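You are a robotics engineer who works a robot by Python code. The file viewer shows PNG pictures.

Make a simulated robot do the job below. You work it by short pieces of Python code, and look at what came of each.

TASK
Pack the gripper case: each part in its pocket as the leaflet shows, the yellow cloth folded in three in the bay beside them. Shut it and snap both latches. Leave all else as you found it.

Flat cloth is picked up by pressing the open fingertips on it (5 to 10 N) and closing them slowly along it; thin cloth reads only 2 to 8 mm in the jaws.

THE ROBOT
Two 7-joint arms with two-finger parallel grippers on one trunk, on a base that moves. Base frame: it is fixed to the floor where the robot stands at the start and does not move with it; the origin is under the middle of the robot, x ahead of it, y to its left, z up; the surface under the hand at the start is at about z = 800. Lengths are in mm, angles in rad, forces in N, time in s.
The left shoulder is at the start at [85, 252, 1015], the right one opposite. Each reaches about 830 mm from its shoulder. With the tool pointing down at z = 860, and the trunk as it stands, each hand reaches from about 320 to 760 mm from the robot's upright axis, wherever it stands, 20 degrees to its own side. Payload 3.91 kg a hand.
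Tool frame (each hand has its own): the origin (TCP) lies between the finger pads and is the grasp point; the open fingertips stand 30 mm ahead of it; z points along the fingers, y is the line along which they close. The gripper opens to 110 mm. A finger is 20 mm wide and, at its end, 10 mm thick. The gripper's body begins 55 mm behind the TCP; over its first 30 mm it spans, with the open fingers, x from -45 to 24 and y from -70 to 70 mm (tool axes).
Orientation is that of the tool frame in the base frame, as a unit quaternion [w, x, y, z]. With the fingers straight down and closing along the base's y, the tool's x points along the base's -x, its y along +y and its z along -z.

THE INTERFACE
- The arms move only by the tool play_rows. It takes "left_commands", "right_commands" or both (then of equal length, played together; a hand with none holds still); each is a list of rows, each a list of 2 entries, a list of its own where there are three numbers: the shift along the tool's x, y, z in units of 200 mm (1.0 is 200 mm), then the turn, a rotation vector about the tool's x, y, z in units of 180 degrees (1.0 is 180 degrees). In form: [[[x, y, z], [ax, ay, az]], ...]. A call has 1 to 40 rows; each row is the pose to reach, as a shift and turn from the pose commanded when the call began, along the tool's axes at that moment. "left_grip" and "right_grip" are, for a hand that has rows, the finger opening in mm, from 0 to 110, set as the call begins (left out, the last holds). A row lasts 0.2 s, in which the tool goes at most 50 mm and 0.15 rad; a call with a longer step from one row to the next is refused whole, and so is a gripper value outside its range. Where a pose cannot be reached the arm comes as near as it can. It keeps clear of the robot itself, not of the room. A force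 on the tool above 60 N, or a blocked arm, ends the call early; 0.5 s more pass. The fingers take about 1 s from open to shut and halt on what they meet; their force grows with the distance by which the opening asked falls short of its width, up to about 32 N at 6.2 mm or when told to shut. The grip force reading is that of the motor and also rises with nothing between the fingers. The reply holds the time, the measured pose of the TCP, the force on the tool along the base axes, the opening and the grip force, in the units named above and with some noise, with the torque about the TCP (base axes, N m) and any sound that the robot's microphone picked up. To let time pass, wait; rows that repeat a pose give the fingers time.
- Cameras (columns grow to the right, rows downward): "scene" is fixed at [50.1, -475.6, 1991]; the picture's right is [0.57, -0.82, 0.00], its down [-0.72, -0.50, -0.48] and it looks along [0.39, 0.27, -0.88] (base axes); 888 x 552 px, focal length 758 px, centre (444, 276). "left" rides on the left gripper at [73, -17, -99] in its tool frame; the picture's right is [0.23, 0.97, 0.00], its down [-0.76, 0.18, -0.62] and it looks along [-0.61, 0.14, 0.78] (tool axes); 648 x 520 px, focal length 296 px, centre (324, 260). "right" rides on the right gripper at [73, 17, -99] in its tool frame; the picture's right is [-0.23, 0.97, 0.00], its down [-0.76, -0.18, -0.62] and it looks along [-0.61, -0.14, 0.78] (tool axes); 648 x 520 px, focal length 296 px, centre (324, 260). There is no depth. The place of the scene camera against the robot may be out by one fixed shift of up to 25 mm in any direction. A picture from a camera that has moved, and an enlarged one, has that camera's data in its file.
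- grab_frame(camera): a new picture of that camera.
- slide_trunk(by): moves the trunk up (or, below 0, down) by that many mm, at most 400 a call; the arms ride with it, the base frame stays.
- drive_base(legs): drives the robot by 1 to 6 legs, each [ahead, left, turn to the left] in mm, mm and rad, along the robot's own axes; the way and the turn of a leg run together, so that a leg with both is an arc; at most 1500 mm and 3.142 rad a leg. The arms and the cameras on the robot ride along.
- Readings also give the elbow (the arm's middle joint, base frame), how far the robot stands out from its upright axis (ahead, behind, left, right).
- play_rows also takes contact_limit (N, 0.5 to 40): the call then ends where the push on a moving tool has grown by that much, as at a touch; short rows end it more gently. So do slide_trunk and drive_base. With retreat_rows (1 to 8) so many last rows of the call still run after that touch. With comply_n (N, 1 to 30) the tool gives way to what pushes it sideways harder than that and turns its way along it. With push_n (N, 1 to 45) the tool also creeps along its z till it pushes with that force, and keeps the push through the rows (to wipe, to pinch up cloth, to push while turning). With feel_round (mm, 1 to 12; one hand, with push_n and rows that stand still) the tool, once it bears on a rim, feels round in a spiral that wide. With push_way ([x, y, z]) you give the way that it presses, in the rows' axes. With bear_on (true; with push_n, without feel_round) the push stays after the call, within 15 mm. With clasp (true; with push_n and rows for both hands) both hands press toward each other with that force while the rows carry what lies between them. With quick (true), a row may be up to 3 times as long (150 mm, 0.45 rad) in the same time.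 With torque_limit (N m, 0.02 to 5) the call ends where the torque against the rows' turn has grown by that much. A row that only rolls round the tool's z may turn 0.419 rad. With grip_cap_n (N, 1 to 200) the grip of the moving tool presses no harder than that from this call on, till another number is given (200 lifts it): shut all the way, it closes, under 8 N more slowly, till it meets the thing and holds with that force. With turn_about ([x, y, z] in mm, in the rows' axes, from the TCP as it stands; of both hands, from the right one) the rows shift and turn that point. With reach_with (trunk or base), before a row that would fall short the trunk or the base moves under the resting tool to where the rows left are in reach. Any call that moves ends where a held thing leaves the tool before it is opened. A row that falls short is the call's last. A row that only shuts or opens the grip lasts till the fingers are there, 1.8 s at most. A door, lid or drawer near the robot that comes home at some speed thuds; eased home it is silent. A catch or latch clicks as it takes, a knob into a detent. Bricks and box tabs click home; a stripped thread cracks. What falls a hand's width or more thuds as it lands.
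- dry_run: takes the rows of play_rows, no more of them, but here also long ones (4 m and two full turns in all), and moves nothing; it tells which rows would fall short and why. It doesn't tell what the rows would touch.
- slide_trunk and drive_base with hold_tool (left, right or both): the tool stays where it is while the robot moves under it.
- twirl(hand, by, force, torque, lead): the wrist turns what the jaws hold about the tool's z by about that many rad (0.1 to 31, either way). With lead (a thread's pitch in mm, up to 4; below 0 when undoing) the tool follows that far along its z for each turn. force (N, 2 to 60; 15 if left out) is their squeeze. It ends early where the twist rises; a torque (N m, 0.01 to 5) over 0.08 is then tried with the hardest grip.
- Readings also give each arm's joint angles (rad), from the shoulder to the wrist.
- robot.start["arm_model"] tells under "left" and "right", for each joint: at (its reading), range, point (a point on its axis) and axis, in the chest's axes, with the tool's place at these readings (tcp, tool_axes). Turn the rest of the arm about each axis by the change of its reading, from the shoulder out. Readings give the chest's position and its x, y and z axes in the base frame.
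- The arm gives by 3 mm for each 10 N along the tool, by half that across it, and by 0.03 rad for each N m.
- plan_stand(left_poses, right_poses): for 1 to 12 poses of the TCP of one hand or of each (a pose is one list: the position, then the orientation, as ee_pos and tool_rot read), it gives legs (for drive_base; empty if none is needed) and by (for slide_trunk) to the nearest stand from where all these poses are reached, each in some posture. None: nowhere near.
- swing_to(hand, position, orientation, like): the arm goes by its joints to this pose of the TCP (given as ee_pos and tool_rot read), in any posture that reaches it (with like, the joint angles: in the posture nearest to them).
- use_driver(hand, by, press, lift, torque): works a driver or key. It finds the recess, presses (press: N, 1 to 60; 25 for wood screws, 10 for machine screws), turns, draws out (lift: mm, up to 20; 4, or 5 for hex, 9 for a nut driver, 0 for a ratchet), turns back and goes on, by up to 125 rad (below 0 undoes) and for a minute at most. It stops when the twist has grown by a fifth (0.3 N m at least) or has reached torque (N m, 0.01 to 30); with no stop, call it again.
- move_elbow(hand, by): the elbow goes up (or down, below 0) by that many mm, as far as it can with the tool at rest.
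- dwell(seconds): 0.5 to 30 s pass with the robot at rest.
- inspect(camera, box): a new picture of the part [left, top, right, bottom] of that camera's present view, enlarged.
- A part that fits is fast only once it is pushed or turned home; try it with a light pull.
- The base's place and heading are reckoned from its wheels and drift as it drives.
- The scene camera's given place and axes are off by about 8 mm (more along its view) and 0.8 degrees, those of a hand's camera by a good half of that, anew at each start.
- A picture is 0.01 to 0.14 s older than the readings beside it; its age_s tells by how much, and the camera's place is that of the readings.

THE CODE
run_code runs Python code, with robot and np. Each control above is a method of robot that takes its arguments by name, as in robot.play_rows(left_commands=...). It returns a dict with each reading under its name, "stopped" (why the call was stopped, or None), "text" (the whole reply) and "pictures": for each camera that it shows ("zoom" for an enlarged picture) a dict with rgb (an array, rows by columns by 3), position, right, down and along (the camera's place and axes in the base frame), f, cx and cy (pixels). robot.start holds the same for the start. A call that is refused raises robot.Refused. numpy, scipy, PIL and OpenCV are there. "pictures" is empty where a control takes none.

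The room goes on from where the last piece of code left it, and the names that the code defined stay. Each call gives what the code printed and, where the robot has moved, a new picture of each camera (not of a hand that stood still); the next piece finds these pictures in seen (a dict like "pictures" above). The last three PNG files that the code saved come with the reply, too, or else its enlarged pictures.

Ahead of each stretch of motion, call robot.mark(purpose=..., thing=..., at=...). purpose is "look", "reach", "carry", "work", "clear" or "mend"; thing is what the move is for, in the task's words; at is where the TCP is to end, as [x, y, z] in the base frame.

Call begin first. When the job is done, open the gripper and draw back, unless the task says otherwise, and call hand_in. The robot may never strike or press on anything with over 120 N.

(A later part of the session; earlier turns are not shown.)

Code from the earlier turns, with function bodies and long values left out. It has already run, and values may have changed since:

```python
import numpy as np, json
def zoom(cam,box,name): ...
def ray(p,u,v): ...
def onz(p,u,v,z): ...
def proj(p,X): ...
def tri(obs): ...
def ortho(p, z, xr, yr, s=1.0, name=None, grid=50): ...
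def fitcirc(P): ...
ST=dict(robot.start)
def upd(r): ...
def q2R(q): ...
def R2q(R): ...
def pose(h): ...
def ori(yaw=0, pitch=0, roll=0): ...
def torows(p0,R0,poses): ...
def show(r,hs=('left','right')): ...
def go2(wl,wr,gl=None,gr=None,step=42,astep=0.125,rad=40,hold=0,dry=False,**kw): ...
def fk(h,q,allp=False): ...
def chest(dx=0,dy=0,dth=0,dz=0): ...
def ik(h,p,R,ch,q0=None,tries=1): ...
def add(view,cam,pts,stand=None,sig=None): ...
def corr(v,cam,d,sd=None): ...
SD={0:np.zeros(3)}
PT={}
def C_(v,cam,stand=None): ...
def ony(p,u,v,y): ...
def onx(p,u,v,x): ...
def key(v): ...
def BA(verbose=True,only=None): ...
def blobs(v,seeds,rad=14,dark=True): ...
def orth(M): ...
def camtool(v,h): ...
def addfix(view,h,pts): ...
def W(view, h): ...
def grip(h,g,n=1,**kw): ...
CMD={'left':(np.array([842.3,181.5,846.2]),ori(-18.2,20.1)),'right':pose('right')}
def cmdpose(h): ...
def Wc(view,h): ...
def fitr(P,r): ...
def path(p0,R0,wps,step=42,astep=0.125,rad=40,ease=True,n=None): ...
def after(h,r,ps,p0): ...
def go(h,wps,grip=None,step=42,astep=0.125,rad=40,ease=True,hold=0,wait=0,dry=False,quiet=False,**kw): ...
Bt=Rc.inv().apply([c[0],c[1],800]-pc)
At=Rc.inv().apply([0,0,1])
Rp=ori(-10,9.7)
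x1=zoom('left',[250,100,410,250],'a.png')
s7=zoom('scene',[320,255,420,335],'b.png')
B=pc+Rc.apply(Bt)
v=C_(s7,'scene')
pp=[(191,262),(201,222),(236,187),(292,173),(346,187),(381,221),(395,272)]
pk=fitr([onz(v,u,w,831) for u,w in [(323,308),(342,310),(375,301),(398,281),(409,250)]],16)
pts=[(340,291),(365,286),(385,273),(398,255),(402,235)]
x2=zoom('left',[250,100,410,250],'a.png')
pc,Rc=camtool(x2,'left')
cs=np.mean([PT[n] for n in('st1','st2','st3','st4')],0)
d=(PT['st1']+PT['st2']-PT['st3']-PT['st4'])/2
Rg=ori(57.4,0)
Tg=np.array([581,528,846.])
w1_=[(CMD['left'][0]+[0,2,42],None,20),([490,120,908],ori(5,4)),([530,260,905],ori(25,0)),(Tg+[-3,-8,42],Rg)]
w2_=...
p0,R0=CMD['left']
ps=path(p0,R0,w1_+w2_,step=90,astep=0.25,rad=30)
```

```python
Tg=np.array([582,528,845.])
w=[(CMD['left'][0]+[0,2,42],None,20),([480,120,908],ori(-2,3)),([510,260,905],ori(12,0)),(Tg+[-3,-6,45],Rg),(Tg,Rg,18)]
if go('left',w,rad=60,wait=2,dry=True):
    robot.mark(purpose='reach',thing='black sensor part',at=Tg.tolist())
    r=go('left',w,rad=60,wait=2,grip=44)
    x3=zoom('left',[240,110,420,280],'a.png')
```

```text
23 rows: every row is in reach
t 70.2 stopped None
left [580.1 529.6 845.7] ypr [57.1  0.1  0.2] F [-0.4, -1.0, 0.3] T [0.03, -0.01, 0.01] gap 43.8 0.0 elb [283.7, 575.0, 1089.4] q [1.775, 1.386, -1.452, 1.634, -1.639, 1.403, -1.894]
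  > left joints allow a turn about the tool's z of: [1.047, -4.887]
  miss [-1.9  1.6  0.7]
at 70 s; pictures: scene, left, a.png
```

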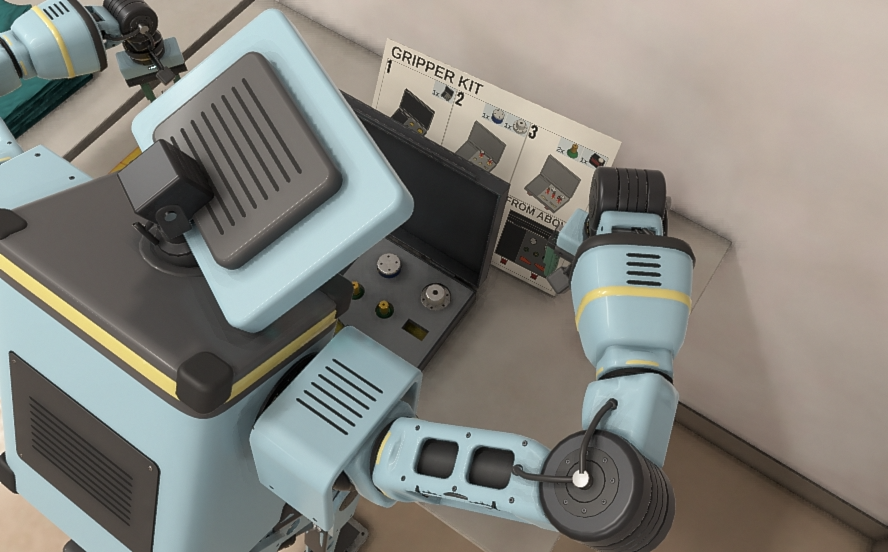

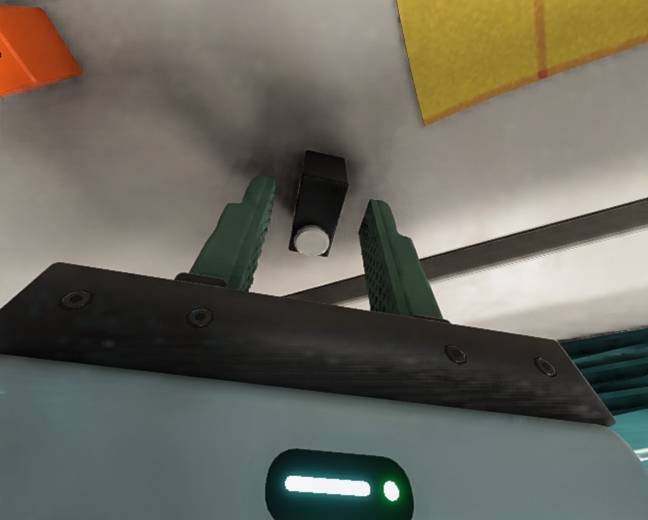

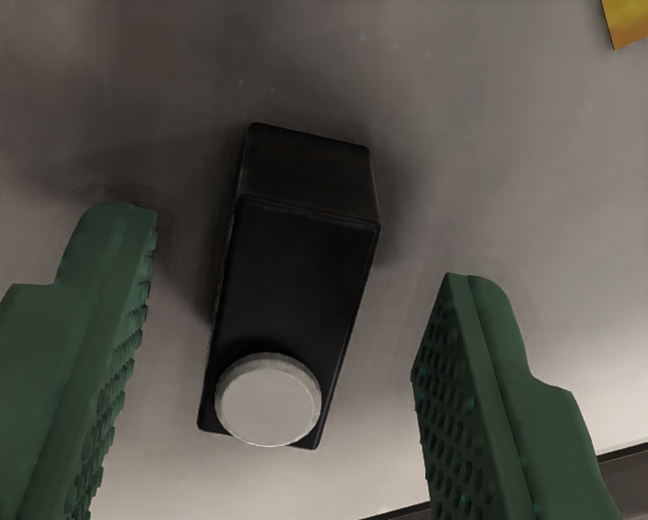

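```python
S7=dict(seen)
v=Wc(x3,'left'); pc,Rc=camtool(x3,'left')
print([np.round(Rc.inv().apply(onz(v,u,w,z)-pc),1) for u,w,z in [(248,121,800),(371,148,800),(237,194,830),(382,225,830),(317,451,830),(196,429,830)]])
print('cloth corner',onz(Wc(S7['left'],'left'),425.5,125.5,801))
r=grip('left',0,grip_cap_n=20)
x4=zoom('left',[240,110,420,280],'a.png')
```

```text
[array([ 20.2, -11.7,  46.6]), array([20.3,  8.2, 46.7]), array([ 20.7, -11.9,  16.6]), array([20.6,  7.7, 16.6]), array([-18.5,   7.9,  16.7]), array([-18.3, -11.5,  16.6])]
cloth corner [524.20754368 514.10440392 801.        ]
t 71.6 stopped None
left [580.2 529.5 845.8] ypr [57.1  0.1  0.2] F [0.1, 1.3, 0.0] T [0.02, 0.01, -0.01] gap 19.2 18.6 elb [283.7, 575.0, 1089.4] q [1.775, 1.386, -1.452, 1.634, -1.639, 1.403, -1.894]
  > left joints allow a turn about the tool's z of: [1.047, -4.887]
at 72 s; pictures: scene, left, a.png
```

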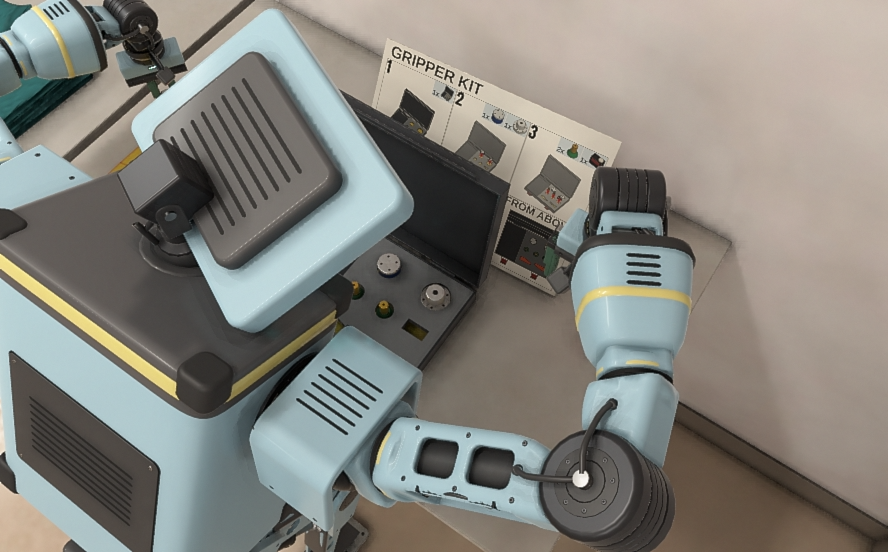

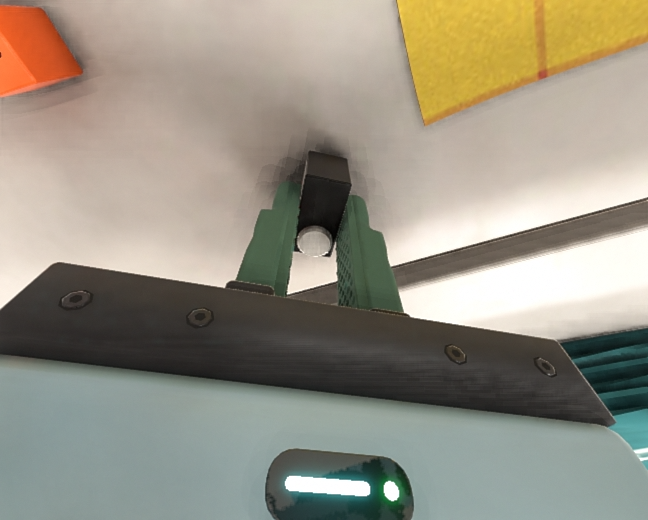

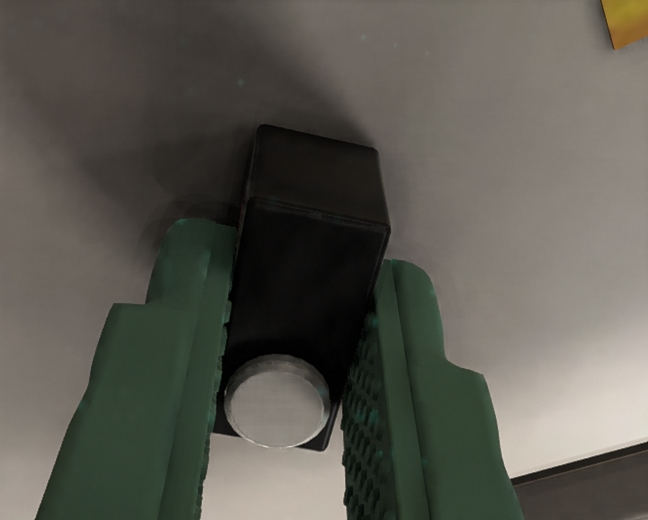

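```python
v=Wc(x4,'left'); pc,Rc=camtool(x4,'left')
Q=[Rc.inv().apply(onz(v,u,w,z)-pc) for u,w,z in [(258,123,800),(379,149,800),(246,195,830),(391,227,830),(326,453,830)]]; print(np.round(Q,1))
Bt=np.array([1.0,(Q[0][1]+Q[1][1])/2,46.6])
Rp=ori(-90,0); tgt=np.array([450.0,-158.5,836.0]); Tp=tgt-Rp.apply(Bt)+[0.5,-0.6,-0.5]; print(Tp)
w=[(CMD['left'][0]+[0,0,50],None,25),([505,260,905],ori(3,0)),([468,90,912],ori(-35,0)),(Tp+[0,10,28],ori(-88,0)),(Tp,Rp,12)]
if go('left',w,rad=60,dry=True,astep=0.135):
    robot.mark(purpose='carry',thing='black sensor part',at=(Tp-[0,0,19]).tolist())
    r=go('left',w,rad=60,hold=1,astep=0.135)
    x5=zoom('left',[240,110,420,280],'a.png')
    s8=zoom('scene',[365,290,465,370],'b.png')
```

```text
[[ 20.2 -10.1  46.6]
 [ 20.4   9.4  46.7]
 [ 20.8 -10.7  16.6]
 [ 20.6   8.9  16.7]
 [-18.6   9.4  16.8]]
[ 450.8375516 -160.1        882.1      ]
26 rows: every row is in reach
t 77.3 stopped None
left [ 449.8 -159.2  882. ] ypr [-90.2  -0.2  -0.2] F [-0.3, 0.7, -1.0] T [0.0, 0.01, -0.06] gap 19.2 18.2 elb [508.7, 145.4, 1069.3] q [1.929, -0.243, -1.583, 1.609, -1.707, 1.6, -2.868]
  > left joints allow a turn about the tool's z of: [0.0, -5.934]
  miss [-1.   0.9 -0.1]
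at 77 s; pictures: scene, left, a.png, b.png
```

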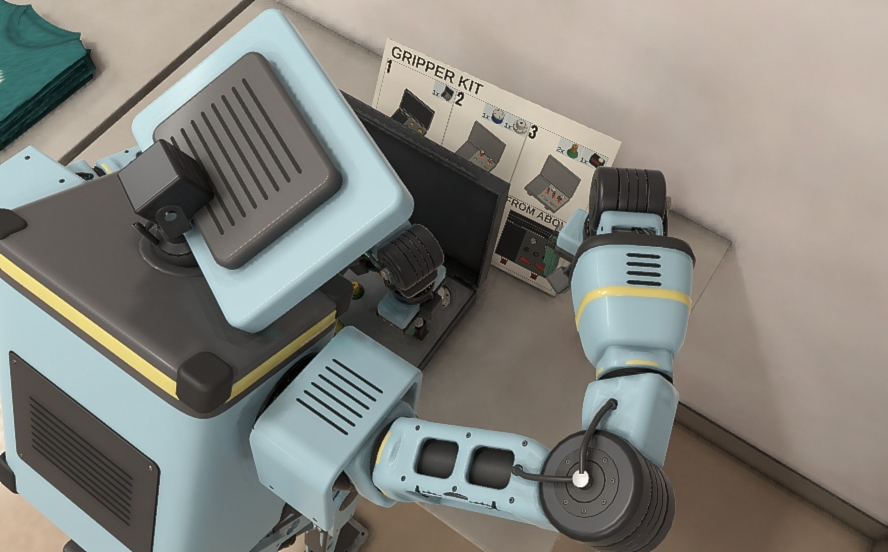

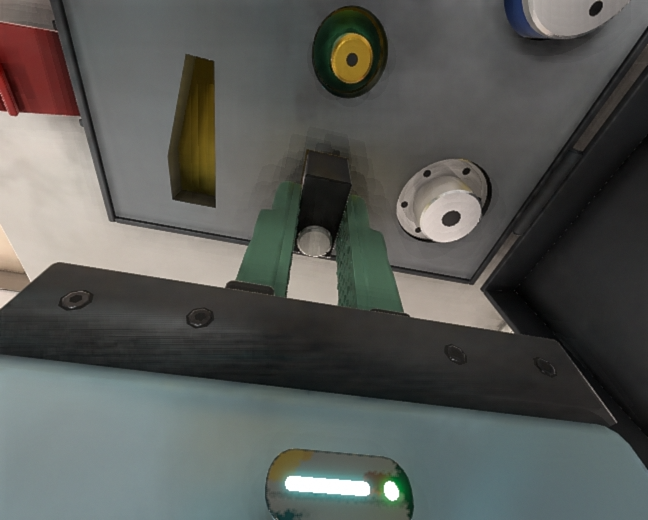

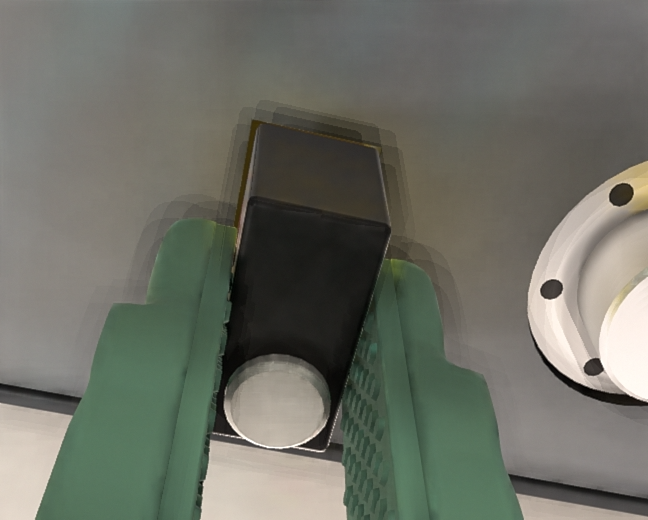

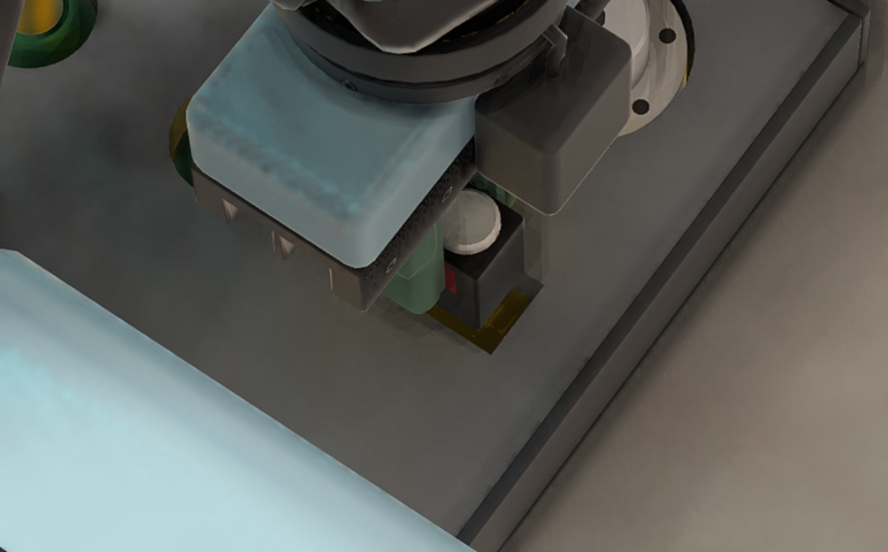

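```python
S8=dict(seen)
pc,Rc=camtool(x5,'left'); B=pc+Rc.apply(Bt); v=C_(s8,'scene'); vh=Wc(x5,'left'); print(pc,B)
a=np.array([onz(vh,u,w,B[2]) for u,w in [(258,123),(379,149)]]); print(a)
for h in (4,6,8,10):
    b=np.array([onz(vh,u,w,B[2]-h) for u,w in [(251,120),(381.5,147)]])
    pkc=np.array([onz(v,u,w,831) for u,w in [(491,353),(544,285)]]); pt=np.array([onz(v,u,w,831+h) for u,w in [(478,329),(527,269)]])
    print(h,'hand',np.round(b.mean(0)-a.mean(0)-[0,1,0],1)[:2],round(np.linalg.norm(b[0]-b[1]),1),'scene',np.round(pkc.mean(0)-pt.mean(0)+[0,1,0],1)[:2],np.round(pt[1]-pt[0],1),np.round(pkc[1]-pkc[0],1))
vv=Wc(S8['left'],'left')
print('finger pocket',[np.round(onz(vv,u,w,829.3),1) for u,w in [(186,54.5),(214.5,60.5),(216,207.5),(172,200),(167,155)]])
print('flange',onz(vv,451.5,218.5,845.3),'cup',onz(vv,352,60,851))
```

```text
[ 450.70005408 -159.02399598  881.92247363] [ 450.28407816 -157.86442687  835.32680533]
[[ 440.56134756 -138.6355086   835.32680533]
 [ 460.12645873 -138.49316766  835.32680533]]
4 hand [-0.1 -2. ] 21.6 scene [-0.8 -3.8] [19.3 -0.6  0. ] [21.6 -0.2  0. ]
6 hand [ 0.1 -2.6] 21.9 scene [-0.1 -3.3] [19.3 -0.6  0. ] [21.6 -0.2  0. ]
8 hand [ 0.3 -3.3] 22.2 scene [ 0.6 -2.7] [19.3 -0.6  0. ] [21.6 -0.2  0. ]
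10 hand [ 0.5 -3.9] 22.5 scene [ 1.3 -2.2] [19.2 -0.6  0. ] [21.6 -0.2  0. ]
finger pocket [array([ 383.8, -113. ,  829.3]), array([ 395.3, -112.6,  829.3]), array([ 395.7, -183.2,  829.3]), array([ 371.9, -183.7,  829.3]), array([ 371.8, -158.3,  829.3])]
flange [ 519.3444643  -153.71824417  845.3       ] cup [449.53531404 -98.70291485 851.        ]
at 77 s; pictures: none, as the robot has not moved
```

```python
r=go('left',[([450.8,-162.8,880.5],Rp),([450.7,-162.7,859],Rp)],step=3.5,rad=1,contact_limit=5)
x6=zoom('left',[240,110,420,280],'a.png')
pc,Rc=camtool(x6,'left'); print('sensor seated at',pc+Rc.apply(Bt))
```

```text
t 79.9 stopped stopped in row 10 (left hand): the force on the tool changed by as much as was asked; the commanded pose now lies on the row's line, as far along as the tool got
left [ 448.7 -162.5  861.3] ypr [-90.2  -0.2  -0.1] F [-0.1, 0.4, 1.0] T [-0.01, 0.02, -0.02] gap 19.2 19.0 elb [504.1, 139.0, 1060.1] q [1.902, -0.251, -1.62, 1.585, -1.733, 1.569, -2.876]
  > left joints allow a turn about the tool's z of: [0.0, -5.934]
  > stopped in row 10 (left hand): the force on the tool changed by as much as was asked; the commanded pose now lies on the row's line, as far along as the tool got
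  miss [-2.   0.2  2.3]
sensor seated at [ 450.09356036 -161.1709424   814.43113787]
at 80 s; pictures: scene, left, a.png
```

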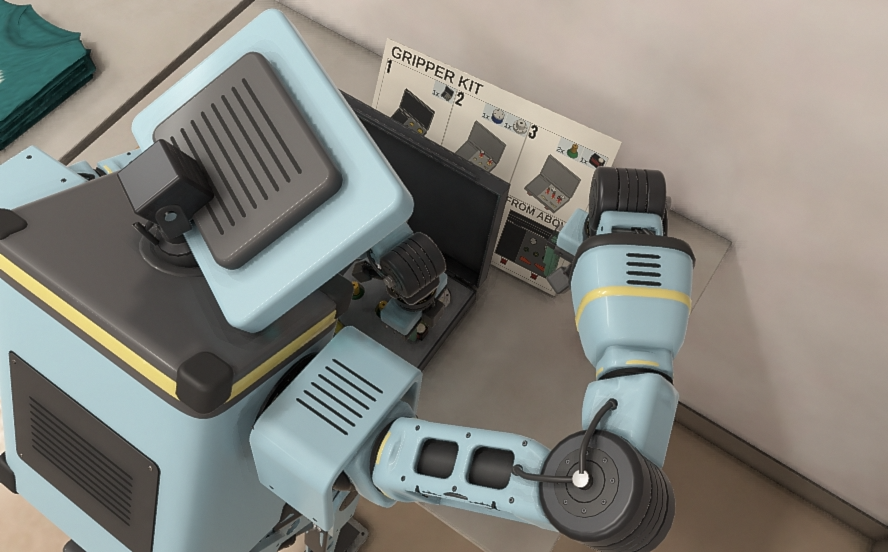

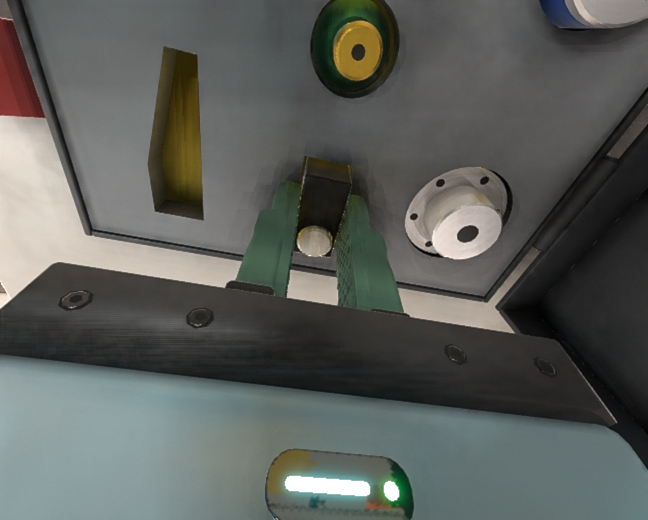

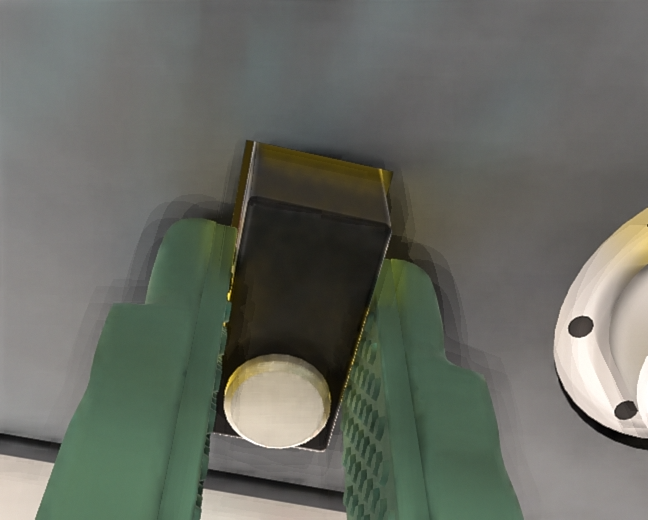

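```python
q0=[1.89, 0.112, -1.627, 2.135, -1.925, 1.649, -2.8]
for dx in (0,-60,-90,-125,-160):
    print(dx,'L',ik('left',[383,-35,865],ori(-90,0),chest(dx),q0=q0),'\n    R',ik('right',[384,-168,865],ori(-90,0),chest(dx),q0=[0.337, 2.142, 0.419, 1.925, 2.169, -1.557, -1.5]))
print(ik('right',[628,-393,845],ori(61.5,0),chest(0)))
p0,R0=CMD['left']
Rg=ori(-5.8,0)
ps=path(p0,R0,[(p0+[0,0,45],None),([468,90,912],ori(-45,0)),([505,260,905],ori(-10,0)),([665,433,890],Rg),([665,433,845],Rg),([665,433,890],Rg),([500,260,905],ori(-10,0)),([383,-35,900],ori(-90,0)),([383,-35,862],ori(-90,0))],step=90,astep=0.25,rad=30)
print(len(ps),robot.dry_run(left_commands=torows(p0,R0,ps))['text'])
p0,R0=CMD['right']=pose('right')
ps=path(p0,R0,[([628,-393,890],ori(61.5,0)),([628,-393,845],None),([628,-393,900],None),([384,-300,900],ori(-80,0))],step=90,astep=0.25,rad=30)
print(len(ps),robot.dry_run(right_commands=torows(p0,R0,ps))['text'])
```

```text
0 L {'err': 0.0, 'aerr': 0.0, 'q': array([ 2.13,  0.01, -1.8 ,  2.18, -1.66,  1.35, -2.54]), 'elb': array([ 526.,  229., 1126.])} 
    R {'err': 29.2, 'aerr': 3.5, 'q': array([-0.87,  2.47,  1.08,  2.51,  1.43, -1.24, -2.9 ]), 'elb': array([ 468., -437., 1155.])}
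-60 L {'err': 0.0, 'aerr': 0.0, 'q': array([ 2.14,  0.09, -1.81,  2.04, -1.62,  1.33, -2.76]), 'elb': array([ 467.,  253., 1129.])} 
    R {'err': 0.0, 'aerr': 0.0, 'q': array([-0.76,  2.43,  1.  ,  2.47,  1.44, -1.17, -3.  ]), 'elb': array([ 394., -450., 1180.])}
-90 L {'err': 0.0, 'aerr': 0.0, 'q': array([ 2.14,  0.11, -1.81,  1.97, -1.6 ,  1.34, -2.86]), 'elb': array([ 437.,  260., 1127.])} 
    R {'err': 7.3, 'aerr': 1.8, 'q': array([-0.57,  2.57,  0.8 ,  2.4 ,  1.49, -0.95, -3.  ]), 'elb': array([ 369., -414., 1233.])}
-125 L {'err': 0.0, 'aerr': 0.0, 'q': array([ 2.12,  0.12, -1.79,  1.86, -1.59,  1.35, -2.98]), 'elb': array([ 402.,  265., 1123.])} 
    R {'err': 18.0, 'aerr': 4.6, 'q': array([-0.61,  2.57,  0.83,  2.33,  1.46, -0.98, -3.  ]), 'elb': array([ 339., -413., 1223.])}
-160 L {'err': 9.9, 'aerr': 2.5, 'q': array([ 2.16,  0.11, -1.84,  1.8 , -1.57,  1.3 , -3.  ]), 'elb': array([ 367.,  263., 1135.])} 
    R {'err': 28.2, 'aerr': 7.5, 'q': array([-0.65,  2.57,  0.86,  2.27,  1.43, -1.  , -3.  ]), 'elb': array([ 308., -413., 1214.])}
{'err': 0.0, 'aerr': 0.0, 'q': array([-0.61,  2.17,  0.68,  1.72,  1.78, -1.05, -0.5 ]), 'elb': array([ 386., -515., 1182.])}
21 every row is in reach
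18 right hand would fall short: row 15, 16, 17, 18 (row 15: joint 4 at its end (1 is at the shoulder); short by 10.0 mm and 0.087 rad; the last pose is in reach with the trunk moved by 100.0 mm; with reach_with the robot looks for a place from which the rows are in reach)
at 80 s; pictures: scene
```

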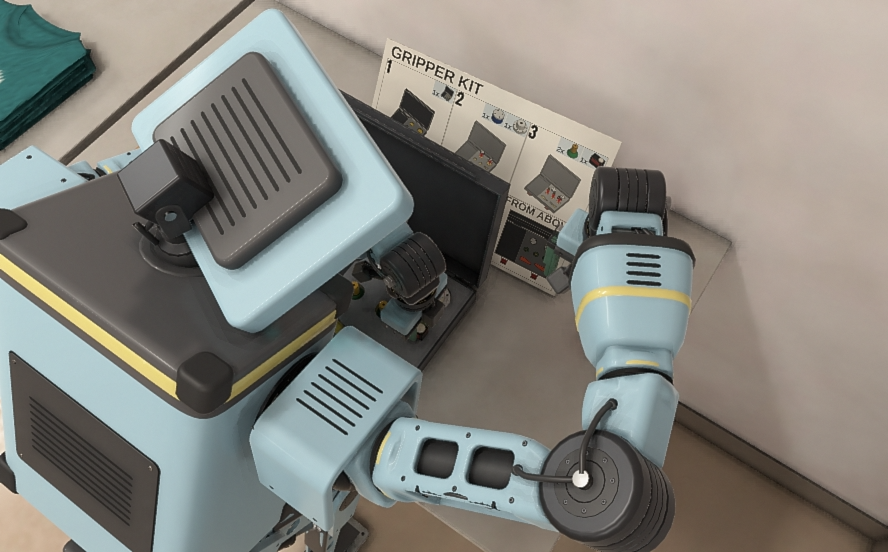

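```python
q0=[1.902, -0.251, -1.62, 1.585, -1.733, 1.569, 0.2]
for dx in (0,-60,-125,-160):
    print(dx,'L',ik('left',[384,-168,865],ori(90,0),chest(dx),q0=q0),'\n    R',ik('right',[383,-35,865],ori(90,0),chest(dx),q0=[0.337, 2.142, 0.419, 1.925, 2.169, -1.557, 0.3]))
p0,R0=CMD['left']
ps=path(p0,R0,[(p0+[0,0,45],None),([468,90,912],ori(-45,0)),([505,260,905],ori(-10,0)),([665,433,890],Rg),([665,433,845],Rg),([665,433,890],Rg),([500,260,905],ori(10,0)),([384,-168,900],ori(90,0)),([384,-168,862],ori(90,0))],step=90,astep=0.25,rad=30)
print(len(ps),robot.dry_run(left_commands=torows(p0,R0,ps))['text'])
print(robot.plan_stand(left_poses=[[384,-168,862,*R2q(ori(90,0))]])['text'])
print(robot.plan_stand(right_poses=[[383,-35,862,*R2q(ori(90,0))]])['text'])
print(robot.plan_stand(left_poses=[[384,-168,862,*R2q(ori(90,0))],[423,500,830,*R2q(ori(0,0))],[450,65,835,*R2q(ori(0,0))]],right_poses=[[383,-35,862,*R2q(ori(90,0))]])['text'])
```

```text
0 L {'err': 0.0, 'aerr': 0.0, 'q': array([ 1.95, -0.32, -1.67,  1.71, -1.7 ,  1.53,  0.47]), 'elb': array([ 497.,  119., 1072.])} 
    R {'err': 56.8, 'aerr': 6.7, 'q': array([-1.15,  2.57,  1.41,  2.5 ,  1.36, -1.39,  0.37]), 'elb': array([ 488., -407., 1084.])}
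-60 L {'err': 0.0, 'aerr': 0.0, 'q': array([ 1.98, -0.28, -1.67,  1.58, -1.66,  1.49,  0.29]), 'elb': array([ 444.,  134., 1082.])} 
    R {'err': 48.3, 'aerr': 5.7, 'q': array([-1.15,  2.57,  1.45,  2.35,  1.39, -1.4 ,  0.22]), 'elb': array([ 428., -407., 1085.])}
-125 L {'err': 0.0, 'aerr': 0.0, 'q': array([ 1.99, -0.26, -1.67,  1.39, -1.63,  1.48,  0.09]), 'elb': array([ 381.,  139., 1085.])} 
    R {'err': 46.8, 'aerr': 5.6, 'q': array([-1.15,  2.57,  1.47,  2.18,  1.42, -1.4 ,  0.04]), 'elb': array([ 363., -407., 1086.])}
-160 L {'err': 0.0, 'aerr': 0.0, 'q': array([ 1.99, -0.27, -1.66,  1.27, -1.63,  1.48, -0.03]), 'elb': array([ 345.,  137., 1085.])} 
    R {'err': 49.4, 'aerr': 5.9, 'q': array([-1.15,  2.57,  1.49,  2.09,  1.44, -1.39, -0.05]), 'elb': array([ 328., -407., 1086.])}
21 left hand would fall short: row 20, 21 (row 20: the arm would meet the robot's body; short by 10.0 mm and 0.035 rad; another posture of the arm reaches the last pose; with reach_with the robot looks for a place from which the rows are in reach)
legs: []
by: 100.0
legs: []
by: 100.0
legs: []
by: 100.0
at 80 s; pictures: scene
```

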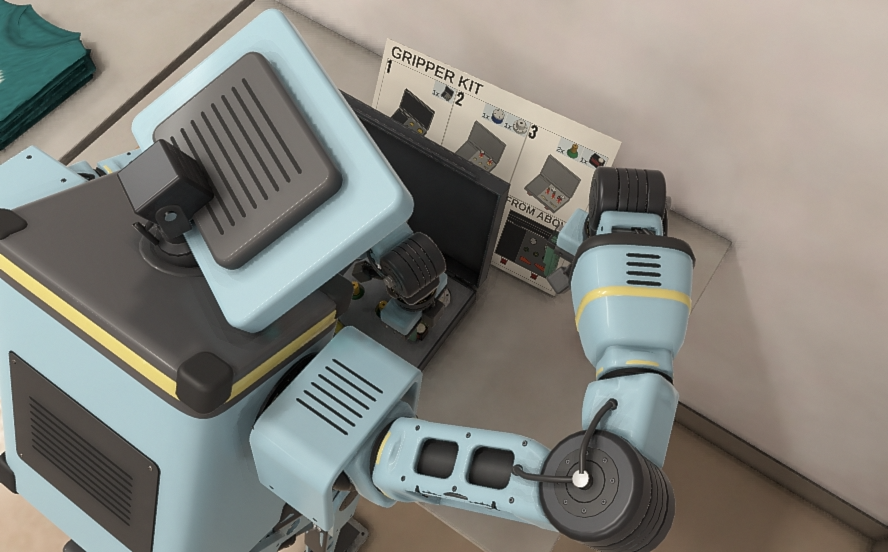

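```python
Rg=ori(-5.8,0); e=np.array([np.cos(np.radians(-5.8)),np.sin(np.radians(-5.8)),0]); nrm=np.array([-e[1],e[0],0])
tipc=np.array([720.9,416.6,0]); Tg=tipc-e*(69.5-14.5)+nrm*11+[0,0,844.5]; print(Tg)
w=[(CMD['left'][0]+[0,2,45],None,20),([468,90,912],ori(-45,0)),([508,260,905],ori(-12,0)),(Tg+[-8,-4,42],Rg),(Tg,Rg,18)]
if go('left',w,rad=60,wait=2,dry=True,astep=0.135):
    robot.mark(purpose='reach',thing='left orange finger part',at=Tg.tolist())
    r=go('left',w,rad=60,wait=2,grip=40,astep=0.135)
    x7=zoom('left',[220,130,420,310],'a.png')
```

```text
[667.29318028 433.10178414 844.5       ]
25 rows: every row is in reach
t 85.6 stopped None
left [666.8 434.5 845.2] ypr [-5.8 -0.   0. ] F [0.1, 0.5, 0.6] T [0.02, 0.01, 0.02] gap 40.0 0.1 elb [376.0, 532.4, 1071.5] q [1.836, 1.066, -1.454, 1.484, -1.677, 1.47, -2.827]
  > left joints allow a turn about the tool's z of: [0.175, -5.76]
  miss [-0.5  1.4  0.7]
at 86 s; pictures: scene, left, a.png
```

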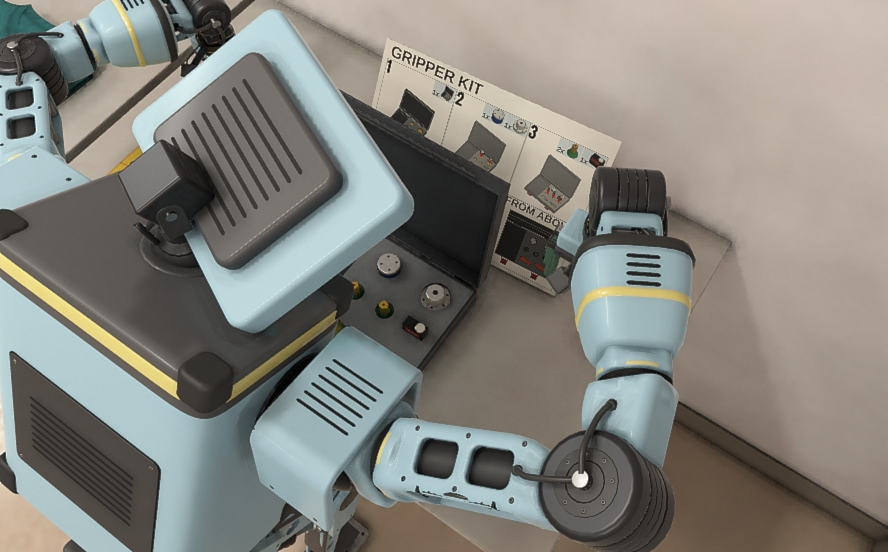

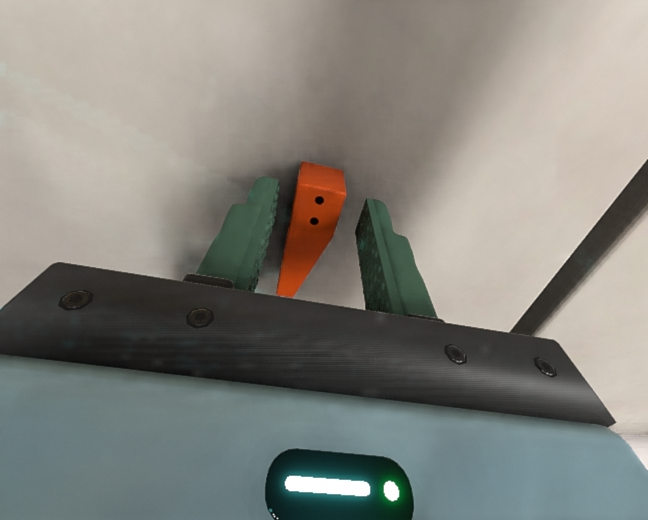

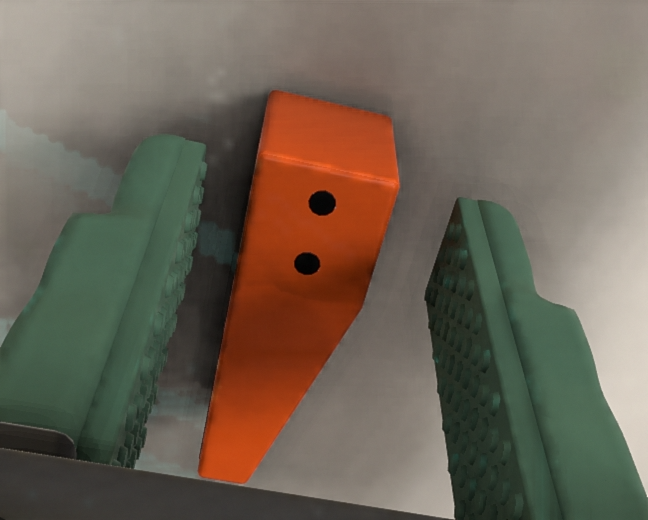

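```python
v=Wc(x7,'left'); pc,Rc=camtool(x7,'left')
print([np.round(Rc.inv().apply(onz(v,u,w,z)-pc),1) for u,w,z in [(270,89,800),(393,116,800),(259,153,825),(401,185,825),(364,305,825),(198,475,825),(247,485,825)]])
r=grip('left',0,grip_cap_n=25)
x8=zoom('left',[220,130,420,310],'a.png')
```

```text
[array([ 14.3, -12.6,  47.1]), array([14.3,  9. , 47.1]), array([ 13.9, -12.7,  22.1]), array([13.5,  9. , 22.1]), array([-8.9,  8.8, 22.1]), array([-54.8, -13.3,  22.1]), array([-55.5,  -3.5,  22.1])]
t 86.7 stopped None
left [666.8 434.6 845.2] ypr [-5.8 -0.   0. ] F [0.2, 0.4, 0.3] T [0.01, -0.01, -0.01] gap 21.0 25.5 elb [377.2, 526.9, 1069.7] q [1.836, 1.066, -1.454, 1.484, -1.679, 1.47, -2.826]
  > left joints allow a turn about the tool's z of: [0.175, -5.76]
at 87 s; pictures: scene, left, a.png
```

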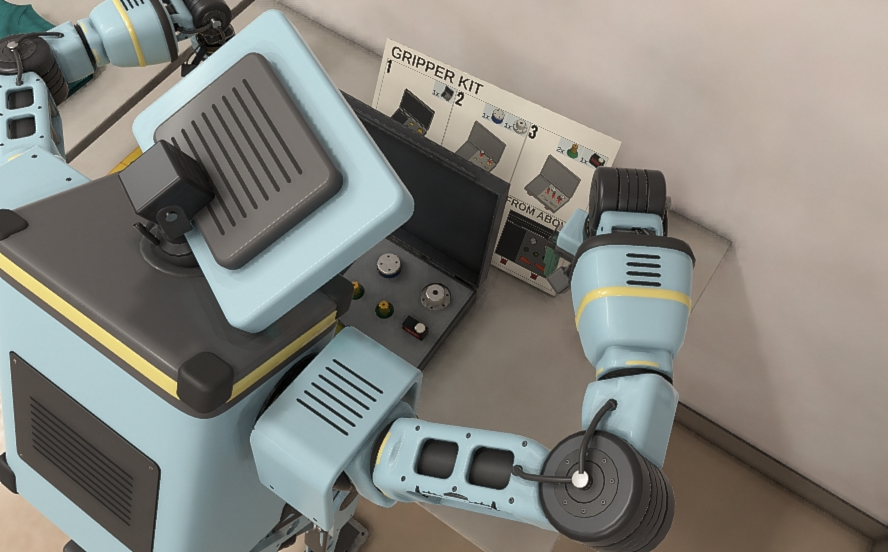

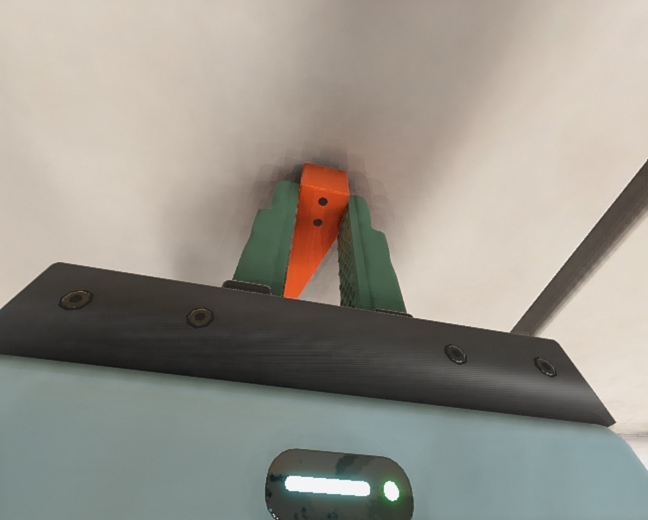

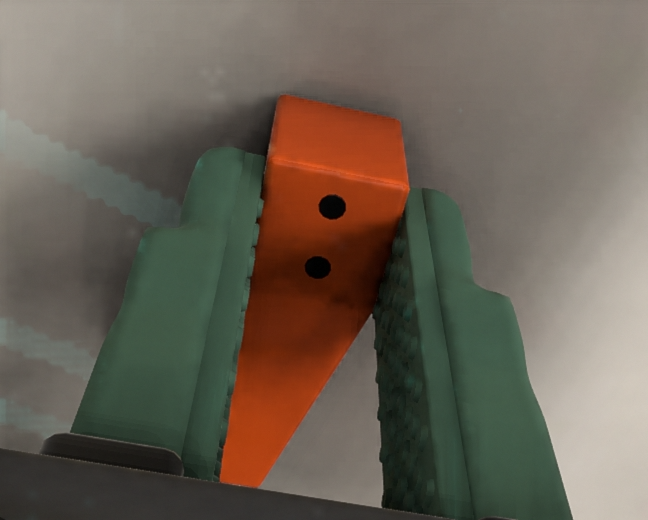

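```python
v=Wc(x8,'left'); pc,Rc=camtool(x8,'left')
Q=[Rc.inv().apply(onz(v,u,w,z)-pc) for u,w,z in [(279,93,800),(402,120,800),(268,157,824.5),(410,189,824.5),(222,470,824.5)]]; print(np.round(Q,1))
Bt=(Q[0]+Q[1])/2   # middle of the wide end's lower edge
Rp=ori(-90,0); tgt=np.array([383.2,-22.3,835.5]); Tp=tgt-Rp.apply(Bt)+[0.8,-0.8,0]; print(Tp)
w=[(CMD['left'][0]+[-4,0,48],None,25),([500,260,905],ori(-20,0)),([440,90,908],ori(-60,0)),(Tp+[3,10,24],ori(-88,0)),(Tp,Rp,12)]
if go('left',w,rad=60,dry=True,astep=0.135):
    robot.mark(purpose='carry',thing='left orange finger part',at=(Tp-[0,0,19]).tolist())
    r=go('left',w,rad=60,hold=1,astep=0.135)
    x9=zoom('left',[220,130,420,310],'a.png')
    xa=zoom('left',[130,120,330,300],'b.png')
```

```text
[[ 14.  -11.   47. ]
 [ 14.   10.7  47. ]
 [ 13.4 -11.3  22.5]
 [ 13.   10.6  22.5]
 [-52.8  -8.9  22.5]]
[384.10700571 -37.06979709 882.45741832]
21 rows: every row is in reach
t 91.4 stopped None
left [383.1 -36.9 883.7] ypr [-90.2   0.   -0.2] F [-0.2, -0.6, -0.5] T [0.0, -0.01, -0.01] gap 21.2 24.9 elb [521.9, 236.3, 1051.8] q [1.894, 0.047, -1.588, 2.187, -1.73, 1.655, -2.578]
  > left joints allow a turn about the tool's z of: [0.349, -5.585]
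  miss [-1.   0.2  1.2]
at 91 s; pictures: scene, left, a.png, b.png
```

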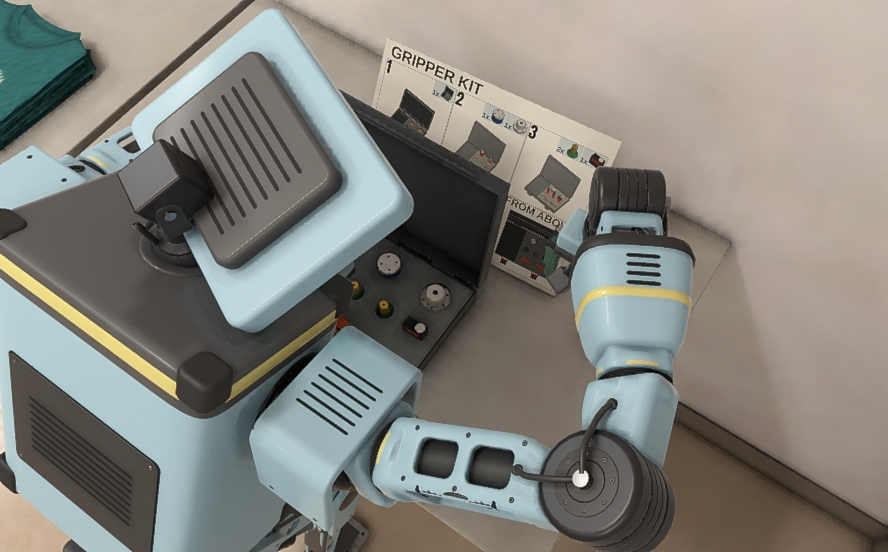

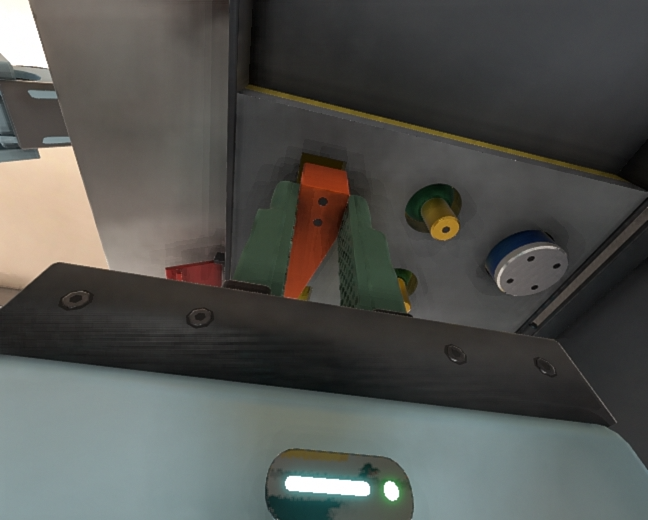

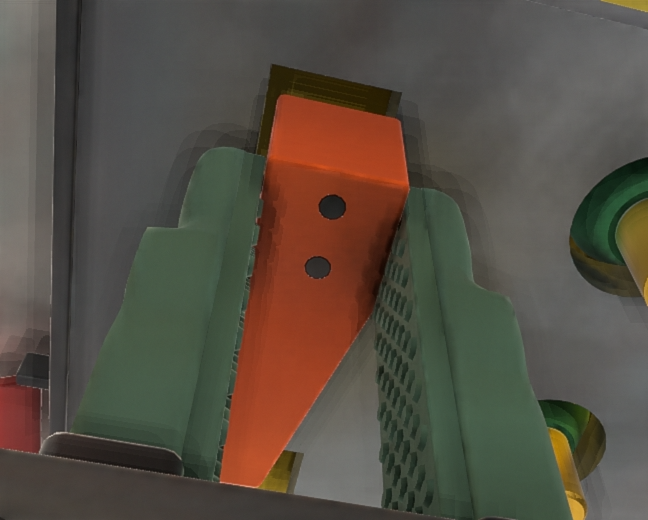

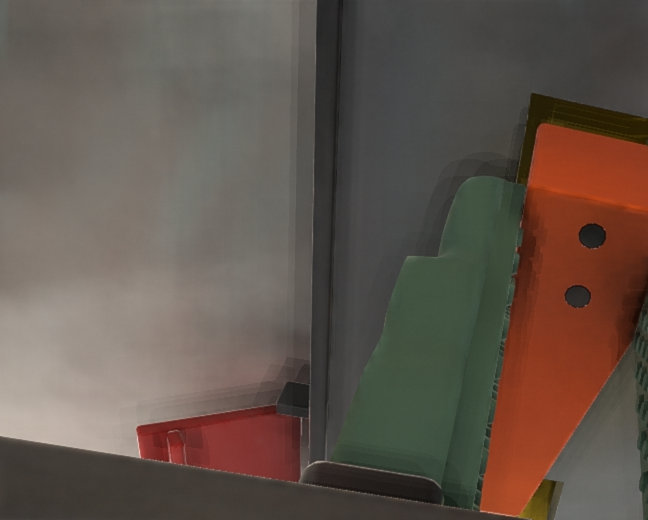

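```python
pc,Rc=camtool(x9,'left'); B=pc+Rc.apply(Bt); vh=Wc(x9,'left'); print(pc,B)
a=np.array([onz(vh,u,w,B[2]) for u,w in [(279,93),(402,120)]]); print(a)
for h in (5,7,9):
    b=np.array([onz(vh,u,w,B[2]-h) for u,w in [(272,64),(402.5,93)]])
    print(h,'hand',np.round(b.mean(0)-a.mean(0)-[0,1,0],1)[:2],np.round(b[1]-b[0],1))
f=[onz(vh,u,w,829.3) for u,w in [(81,2),(66,430)]]; print('front edge',f,np.degrees(np.arctan2(*(f[1]-f[0])[1::-1])))
hh=[onz(vh,u,w,B[2]+24.5) for u,w in [(332,207),(317.3,267)]]; print(np.degrees(np.arctan2(*(hh[1]-hh[0])[1::-1])), 'tool',np.degrees(np.arctan2(*Rc.apply([-1,0,0])[1::-1])))
vv=Wc(seen['left'],'left'); print('cupL stem',onz(vv,445.5,229,851),'foam edge',onz(vv,248,90,829.3),onz(vv,630,184,829.3))
```

```text
[384.24086986 -35.57476416 884.54204675] [384.02932938 -21.53253112 837.60659365]
[[373.18283004 -21.52207503 837.60659365]
 [394.87098147 -21.54298255 837.60659365]]
5 hand [-1.2  1.9] [23.3  0.   0. ]
7 hand [-1.   1.2] [23.6  0.   0. ]
9 hand [-0.9  0.5] [23.9  0.   0. ]
front edge [array([338.00174523, -16.60591041, 829.3       ]), array([ 338.19989498, -115.97442128,  829.3       ])] -89.88574721530554
-90.01396035322483 tool -90.08036280523982
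cupL stem [450.87031052 -35.18726199 851.        ] foam edge [342.66870771   2.23317421 829.3       ] [549.30609639   2.26362115 829.3       ]
at 91 s; pictures: none, as the robot has not moved
```

```python
c=CMD['left'][0]+[-0.6,0.9,0]
r=go('left',[([c[0],c[1],880.5],Rp),([c[0],c[1],858.5],Rp)],step=3.5,rad=1,contact_limit=5)
xb=zoom('left',[220,130,420,310],'a.png')
pc,Rc=camtool(xb,'left'); print('seated at',pc+Rc.apply(Bt))
```

```text
t 94.0 stopped stopped in row 9 (left hand): the force on the tool changed by as much as was asked; the commanded pose now lies on the row's line, as far along as the tool got
left [382.7 -34.7 861.6] ypr [-90.2   0.   -0.2] F [-0.4, 0.4, 0.1] T [-0.02, 0.0, -0.03] gap 21.2 25.4 elb [521.4, 242.0, 1041.6] q [1.862, 0.052, -1.637, 2.176, -1.785, 1.627, -2.588]
  > left joints allow a turn about the tool's z of: [0.349, -5.585]
  > stopped in row 9 (left hand): the force on the tool changed by as much as was asked; the commanded pose now lies on the row's line, as far along as the tool got
  miss [-0.8  1.5  3.1]
seated at [383.01030619 -21.95323485 815.49422649]
at 94 s; pictures: scene, left, a.png
```

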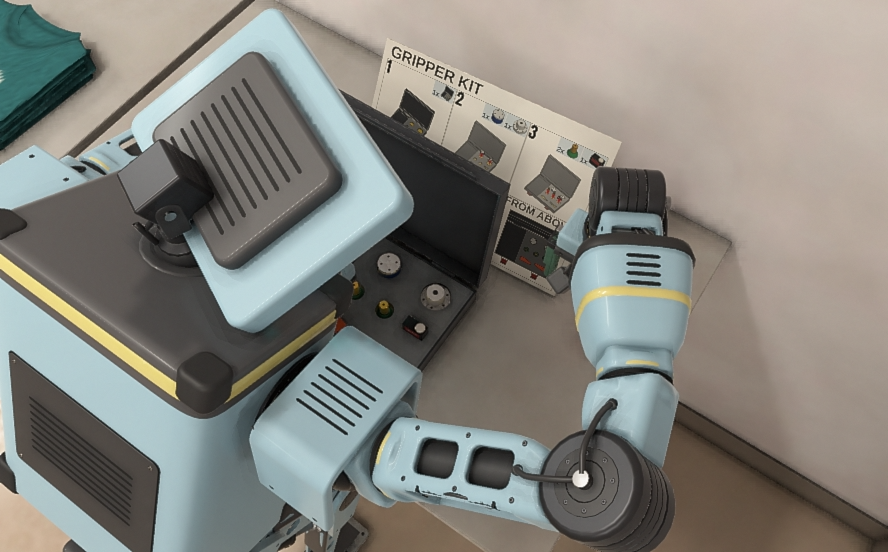

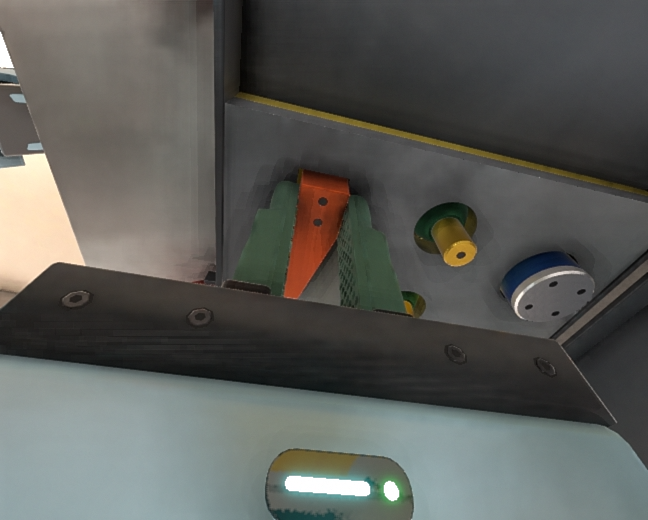

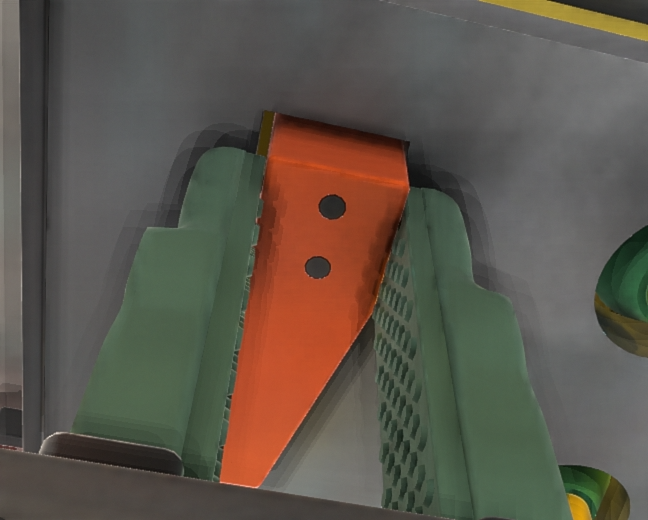

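```python
Rr=ori(61.5,0); er=np.array([np.cos(np.radians(-118.5)),np.sin(np.radians(-118.5)),0])
# holes lie on the middle line, about 7.5 and 17.5 mm from the wide end
Tr=(PT['rh1']+PT['rh2'])/2+er*2.0-[SD[1][0],SD[1][1],0]; Tr[2]=844.5; print(Tr)
pre=Tr+[0,0,60]
sol=ik('right',pre,Rr,chest(),q0=[1.85,1.0,1.45,1.6,1.68,-1.45,0.0]); print(sol)
qa=np.array(ST['right_joint angles']); C,A=chest()
for s in np.linspace(0,1,11):
    P,T,pts=fk('right',qa+(sol['q']-qa)*s,True); print(np.round(C+A@P),np.round((A@T)[:,2],2),'elb',np.round(C+A@pts[3]),'wr',np.round(C+A@pts[5]))
```

```text
[ 628.62369684 -393.75406399  844.5       ]
{'err': 0.0, 'aerr': 0.0, 'q': array([ 2.12,  1.15, -1.68,  1.75,  1.58, -1.5 , -0.47]), 'elb': array([ 359., -542., 1117.])}
[ 533. -392. 1117.] [ 0. -0. -1.] elb [ 254. -525. 1296.] wr [ 532. -392. 1307.]
[ 523. -443. 1104.] [ 0.04  0.04 -1.  ] elb [ 223. -545. 1270.] wr [ 516. -451. 1294.]
[ 514. -480. 1079.] [ 0.07  0.09 -0.99] elb [ 202. -561. 1238.] wr [ 502. -497. 1268.]
[ 511. -501. 1047.] [ 0.08  0.15 -0.99] elb [ 192. -573. 1202.] wr [ 496. -529. 1234.]
[ 514. -507. 1011.] [ 0.08  0.2  -0.98] elb [ 194. -581. 1166.] wr [ 499. -545. 1196.]
[ 525. -499.  976.] [ 0.07  0.24 -0.97] elb [ 208. -584. 1135.] wr [ 513. -545. 1160.]
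[ 543. -481.  946.] [ 0.04  0.26 -0.96] elb [ 231. -583. 1110.] wr [ 534. -531. 1129.]
[ 563. -457.  923.] [ 0.02  0.25 -0.97] elb [ 261. -578. 1095.] wr [ 560. -504. 1107.]
[ 585. -431.  909.] [-0.    0.21 -0.98] elb [ 294. -570. 1091.] wr [ 586. -470. 1095.]
[ 607. -408.  903.] [-0.01  0.12 -0.99] elb [ 327. -558. 1098.] wr [ 609. -432. 1092.]
[ 628. -394.  906.] [ 0.  0. -1.] elb [ 358. -543. 1117.] wr [ 628. -395. 1096.]
at 94 s; pictures: none, as the robot has not moved
```

```python
w=[(CMD['left'][0]+[0,0,42],None,20),([480,100,950],ori(0,10))]
if go('left',w,rad=30,wait=2,dry=True,astep=0.135):
    robot.mark(purpose='clear',thing='left orange finger part',at=[480,100,950])
    r=go('left',w,rad=30,wait=2,grip=40,astep=0.135)
robot.mark(purpose='reach',thing='right orange finger part',at=Tr.tolist())
r=upd(robot.swing_to(hand='right',position=pre.tolist(),orientation=R2q(Rr),like=[2.05,1.15,-1.62,1.74,1.6,-1.5,-0.47])); show(r,('right',))
CMD['right']=(pre,Rr)
xc=zoom('right',[220,60,440,280],'a.png')
```

```text
18 rows: every row is in reach
t 98.3 stopped None
left [480.7  99.9 950.6] ypr [-0.2  9.5  0.1] F [0.7, -1.4, 0.3] T [0.02, 0.01, 0.02] gap 39.9 0.0 elb [491.6, 400.7, 1104.3] q [2.016, 0.557, -1.433, 2.367, -1.689, 1.719, -1.358]
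  > left joints allow a turn about the tool's z of: [1.571, -4.363]
  miss [ 0.7 -0.1  0.6]
t 102.6 stopped None
right [ 628.6 -394.5  904.8] ypr [61.7  0.2 -0.1] F [-0.5, -0.2, 0.5] T [0.0, -0.01, 0.01] gap 110.1 0.0 elb [355.4, -544.7, 1103.7] q [2.026, 1.15, -1.555, 1.749, 1.545, -1.541, -0.475]
at 103 s; pictures: scene, right, left, a.png
```

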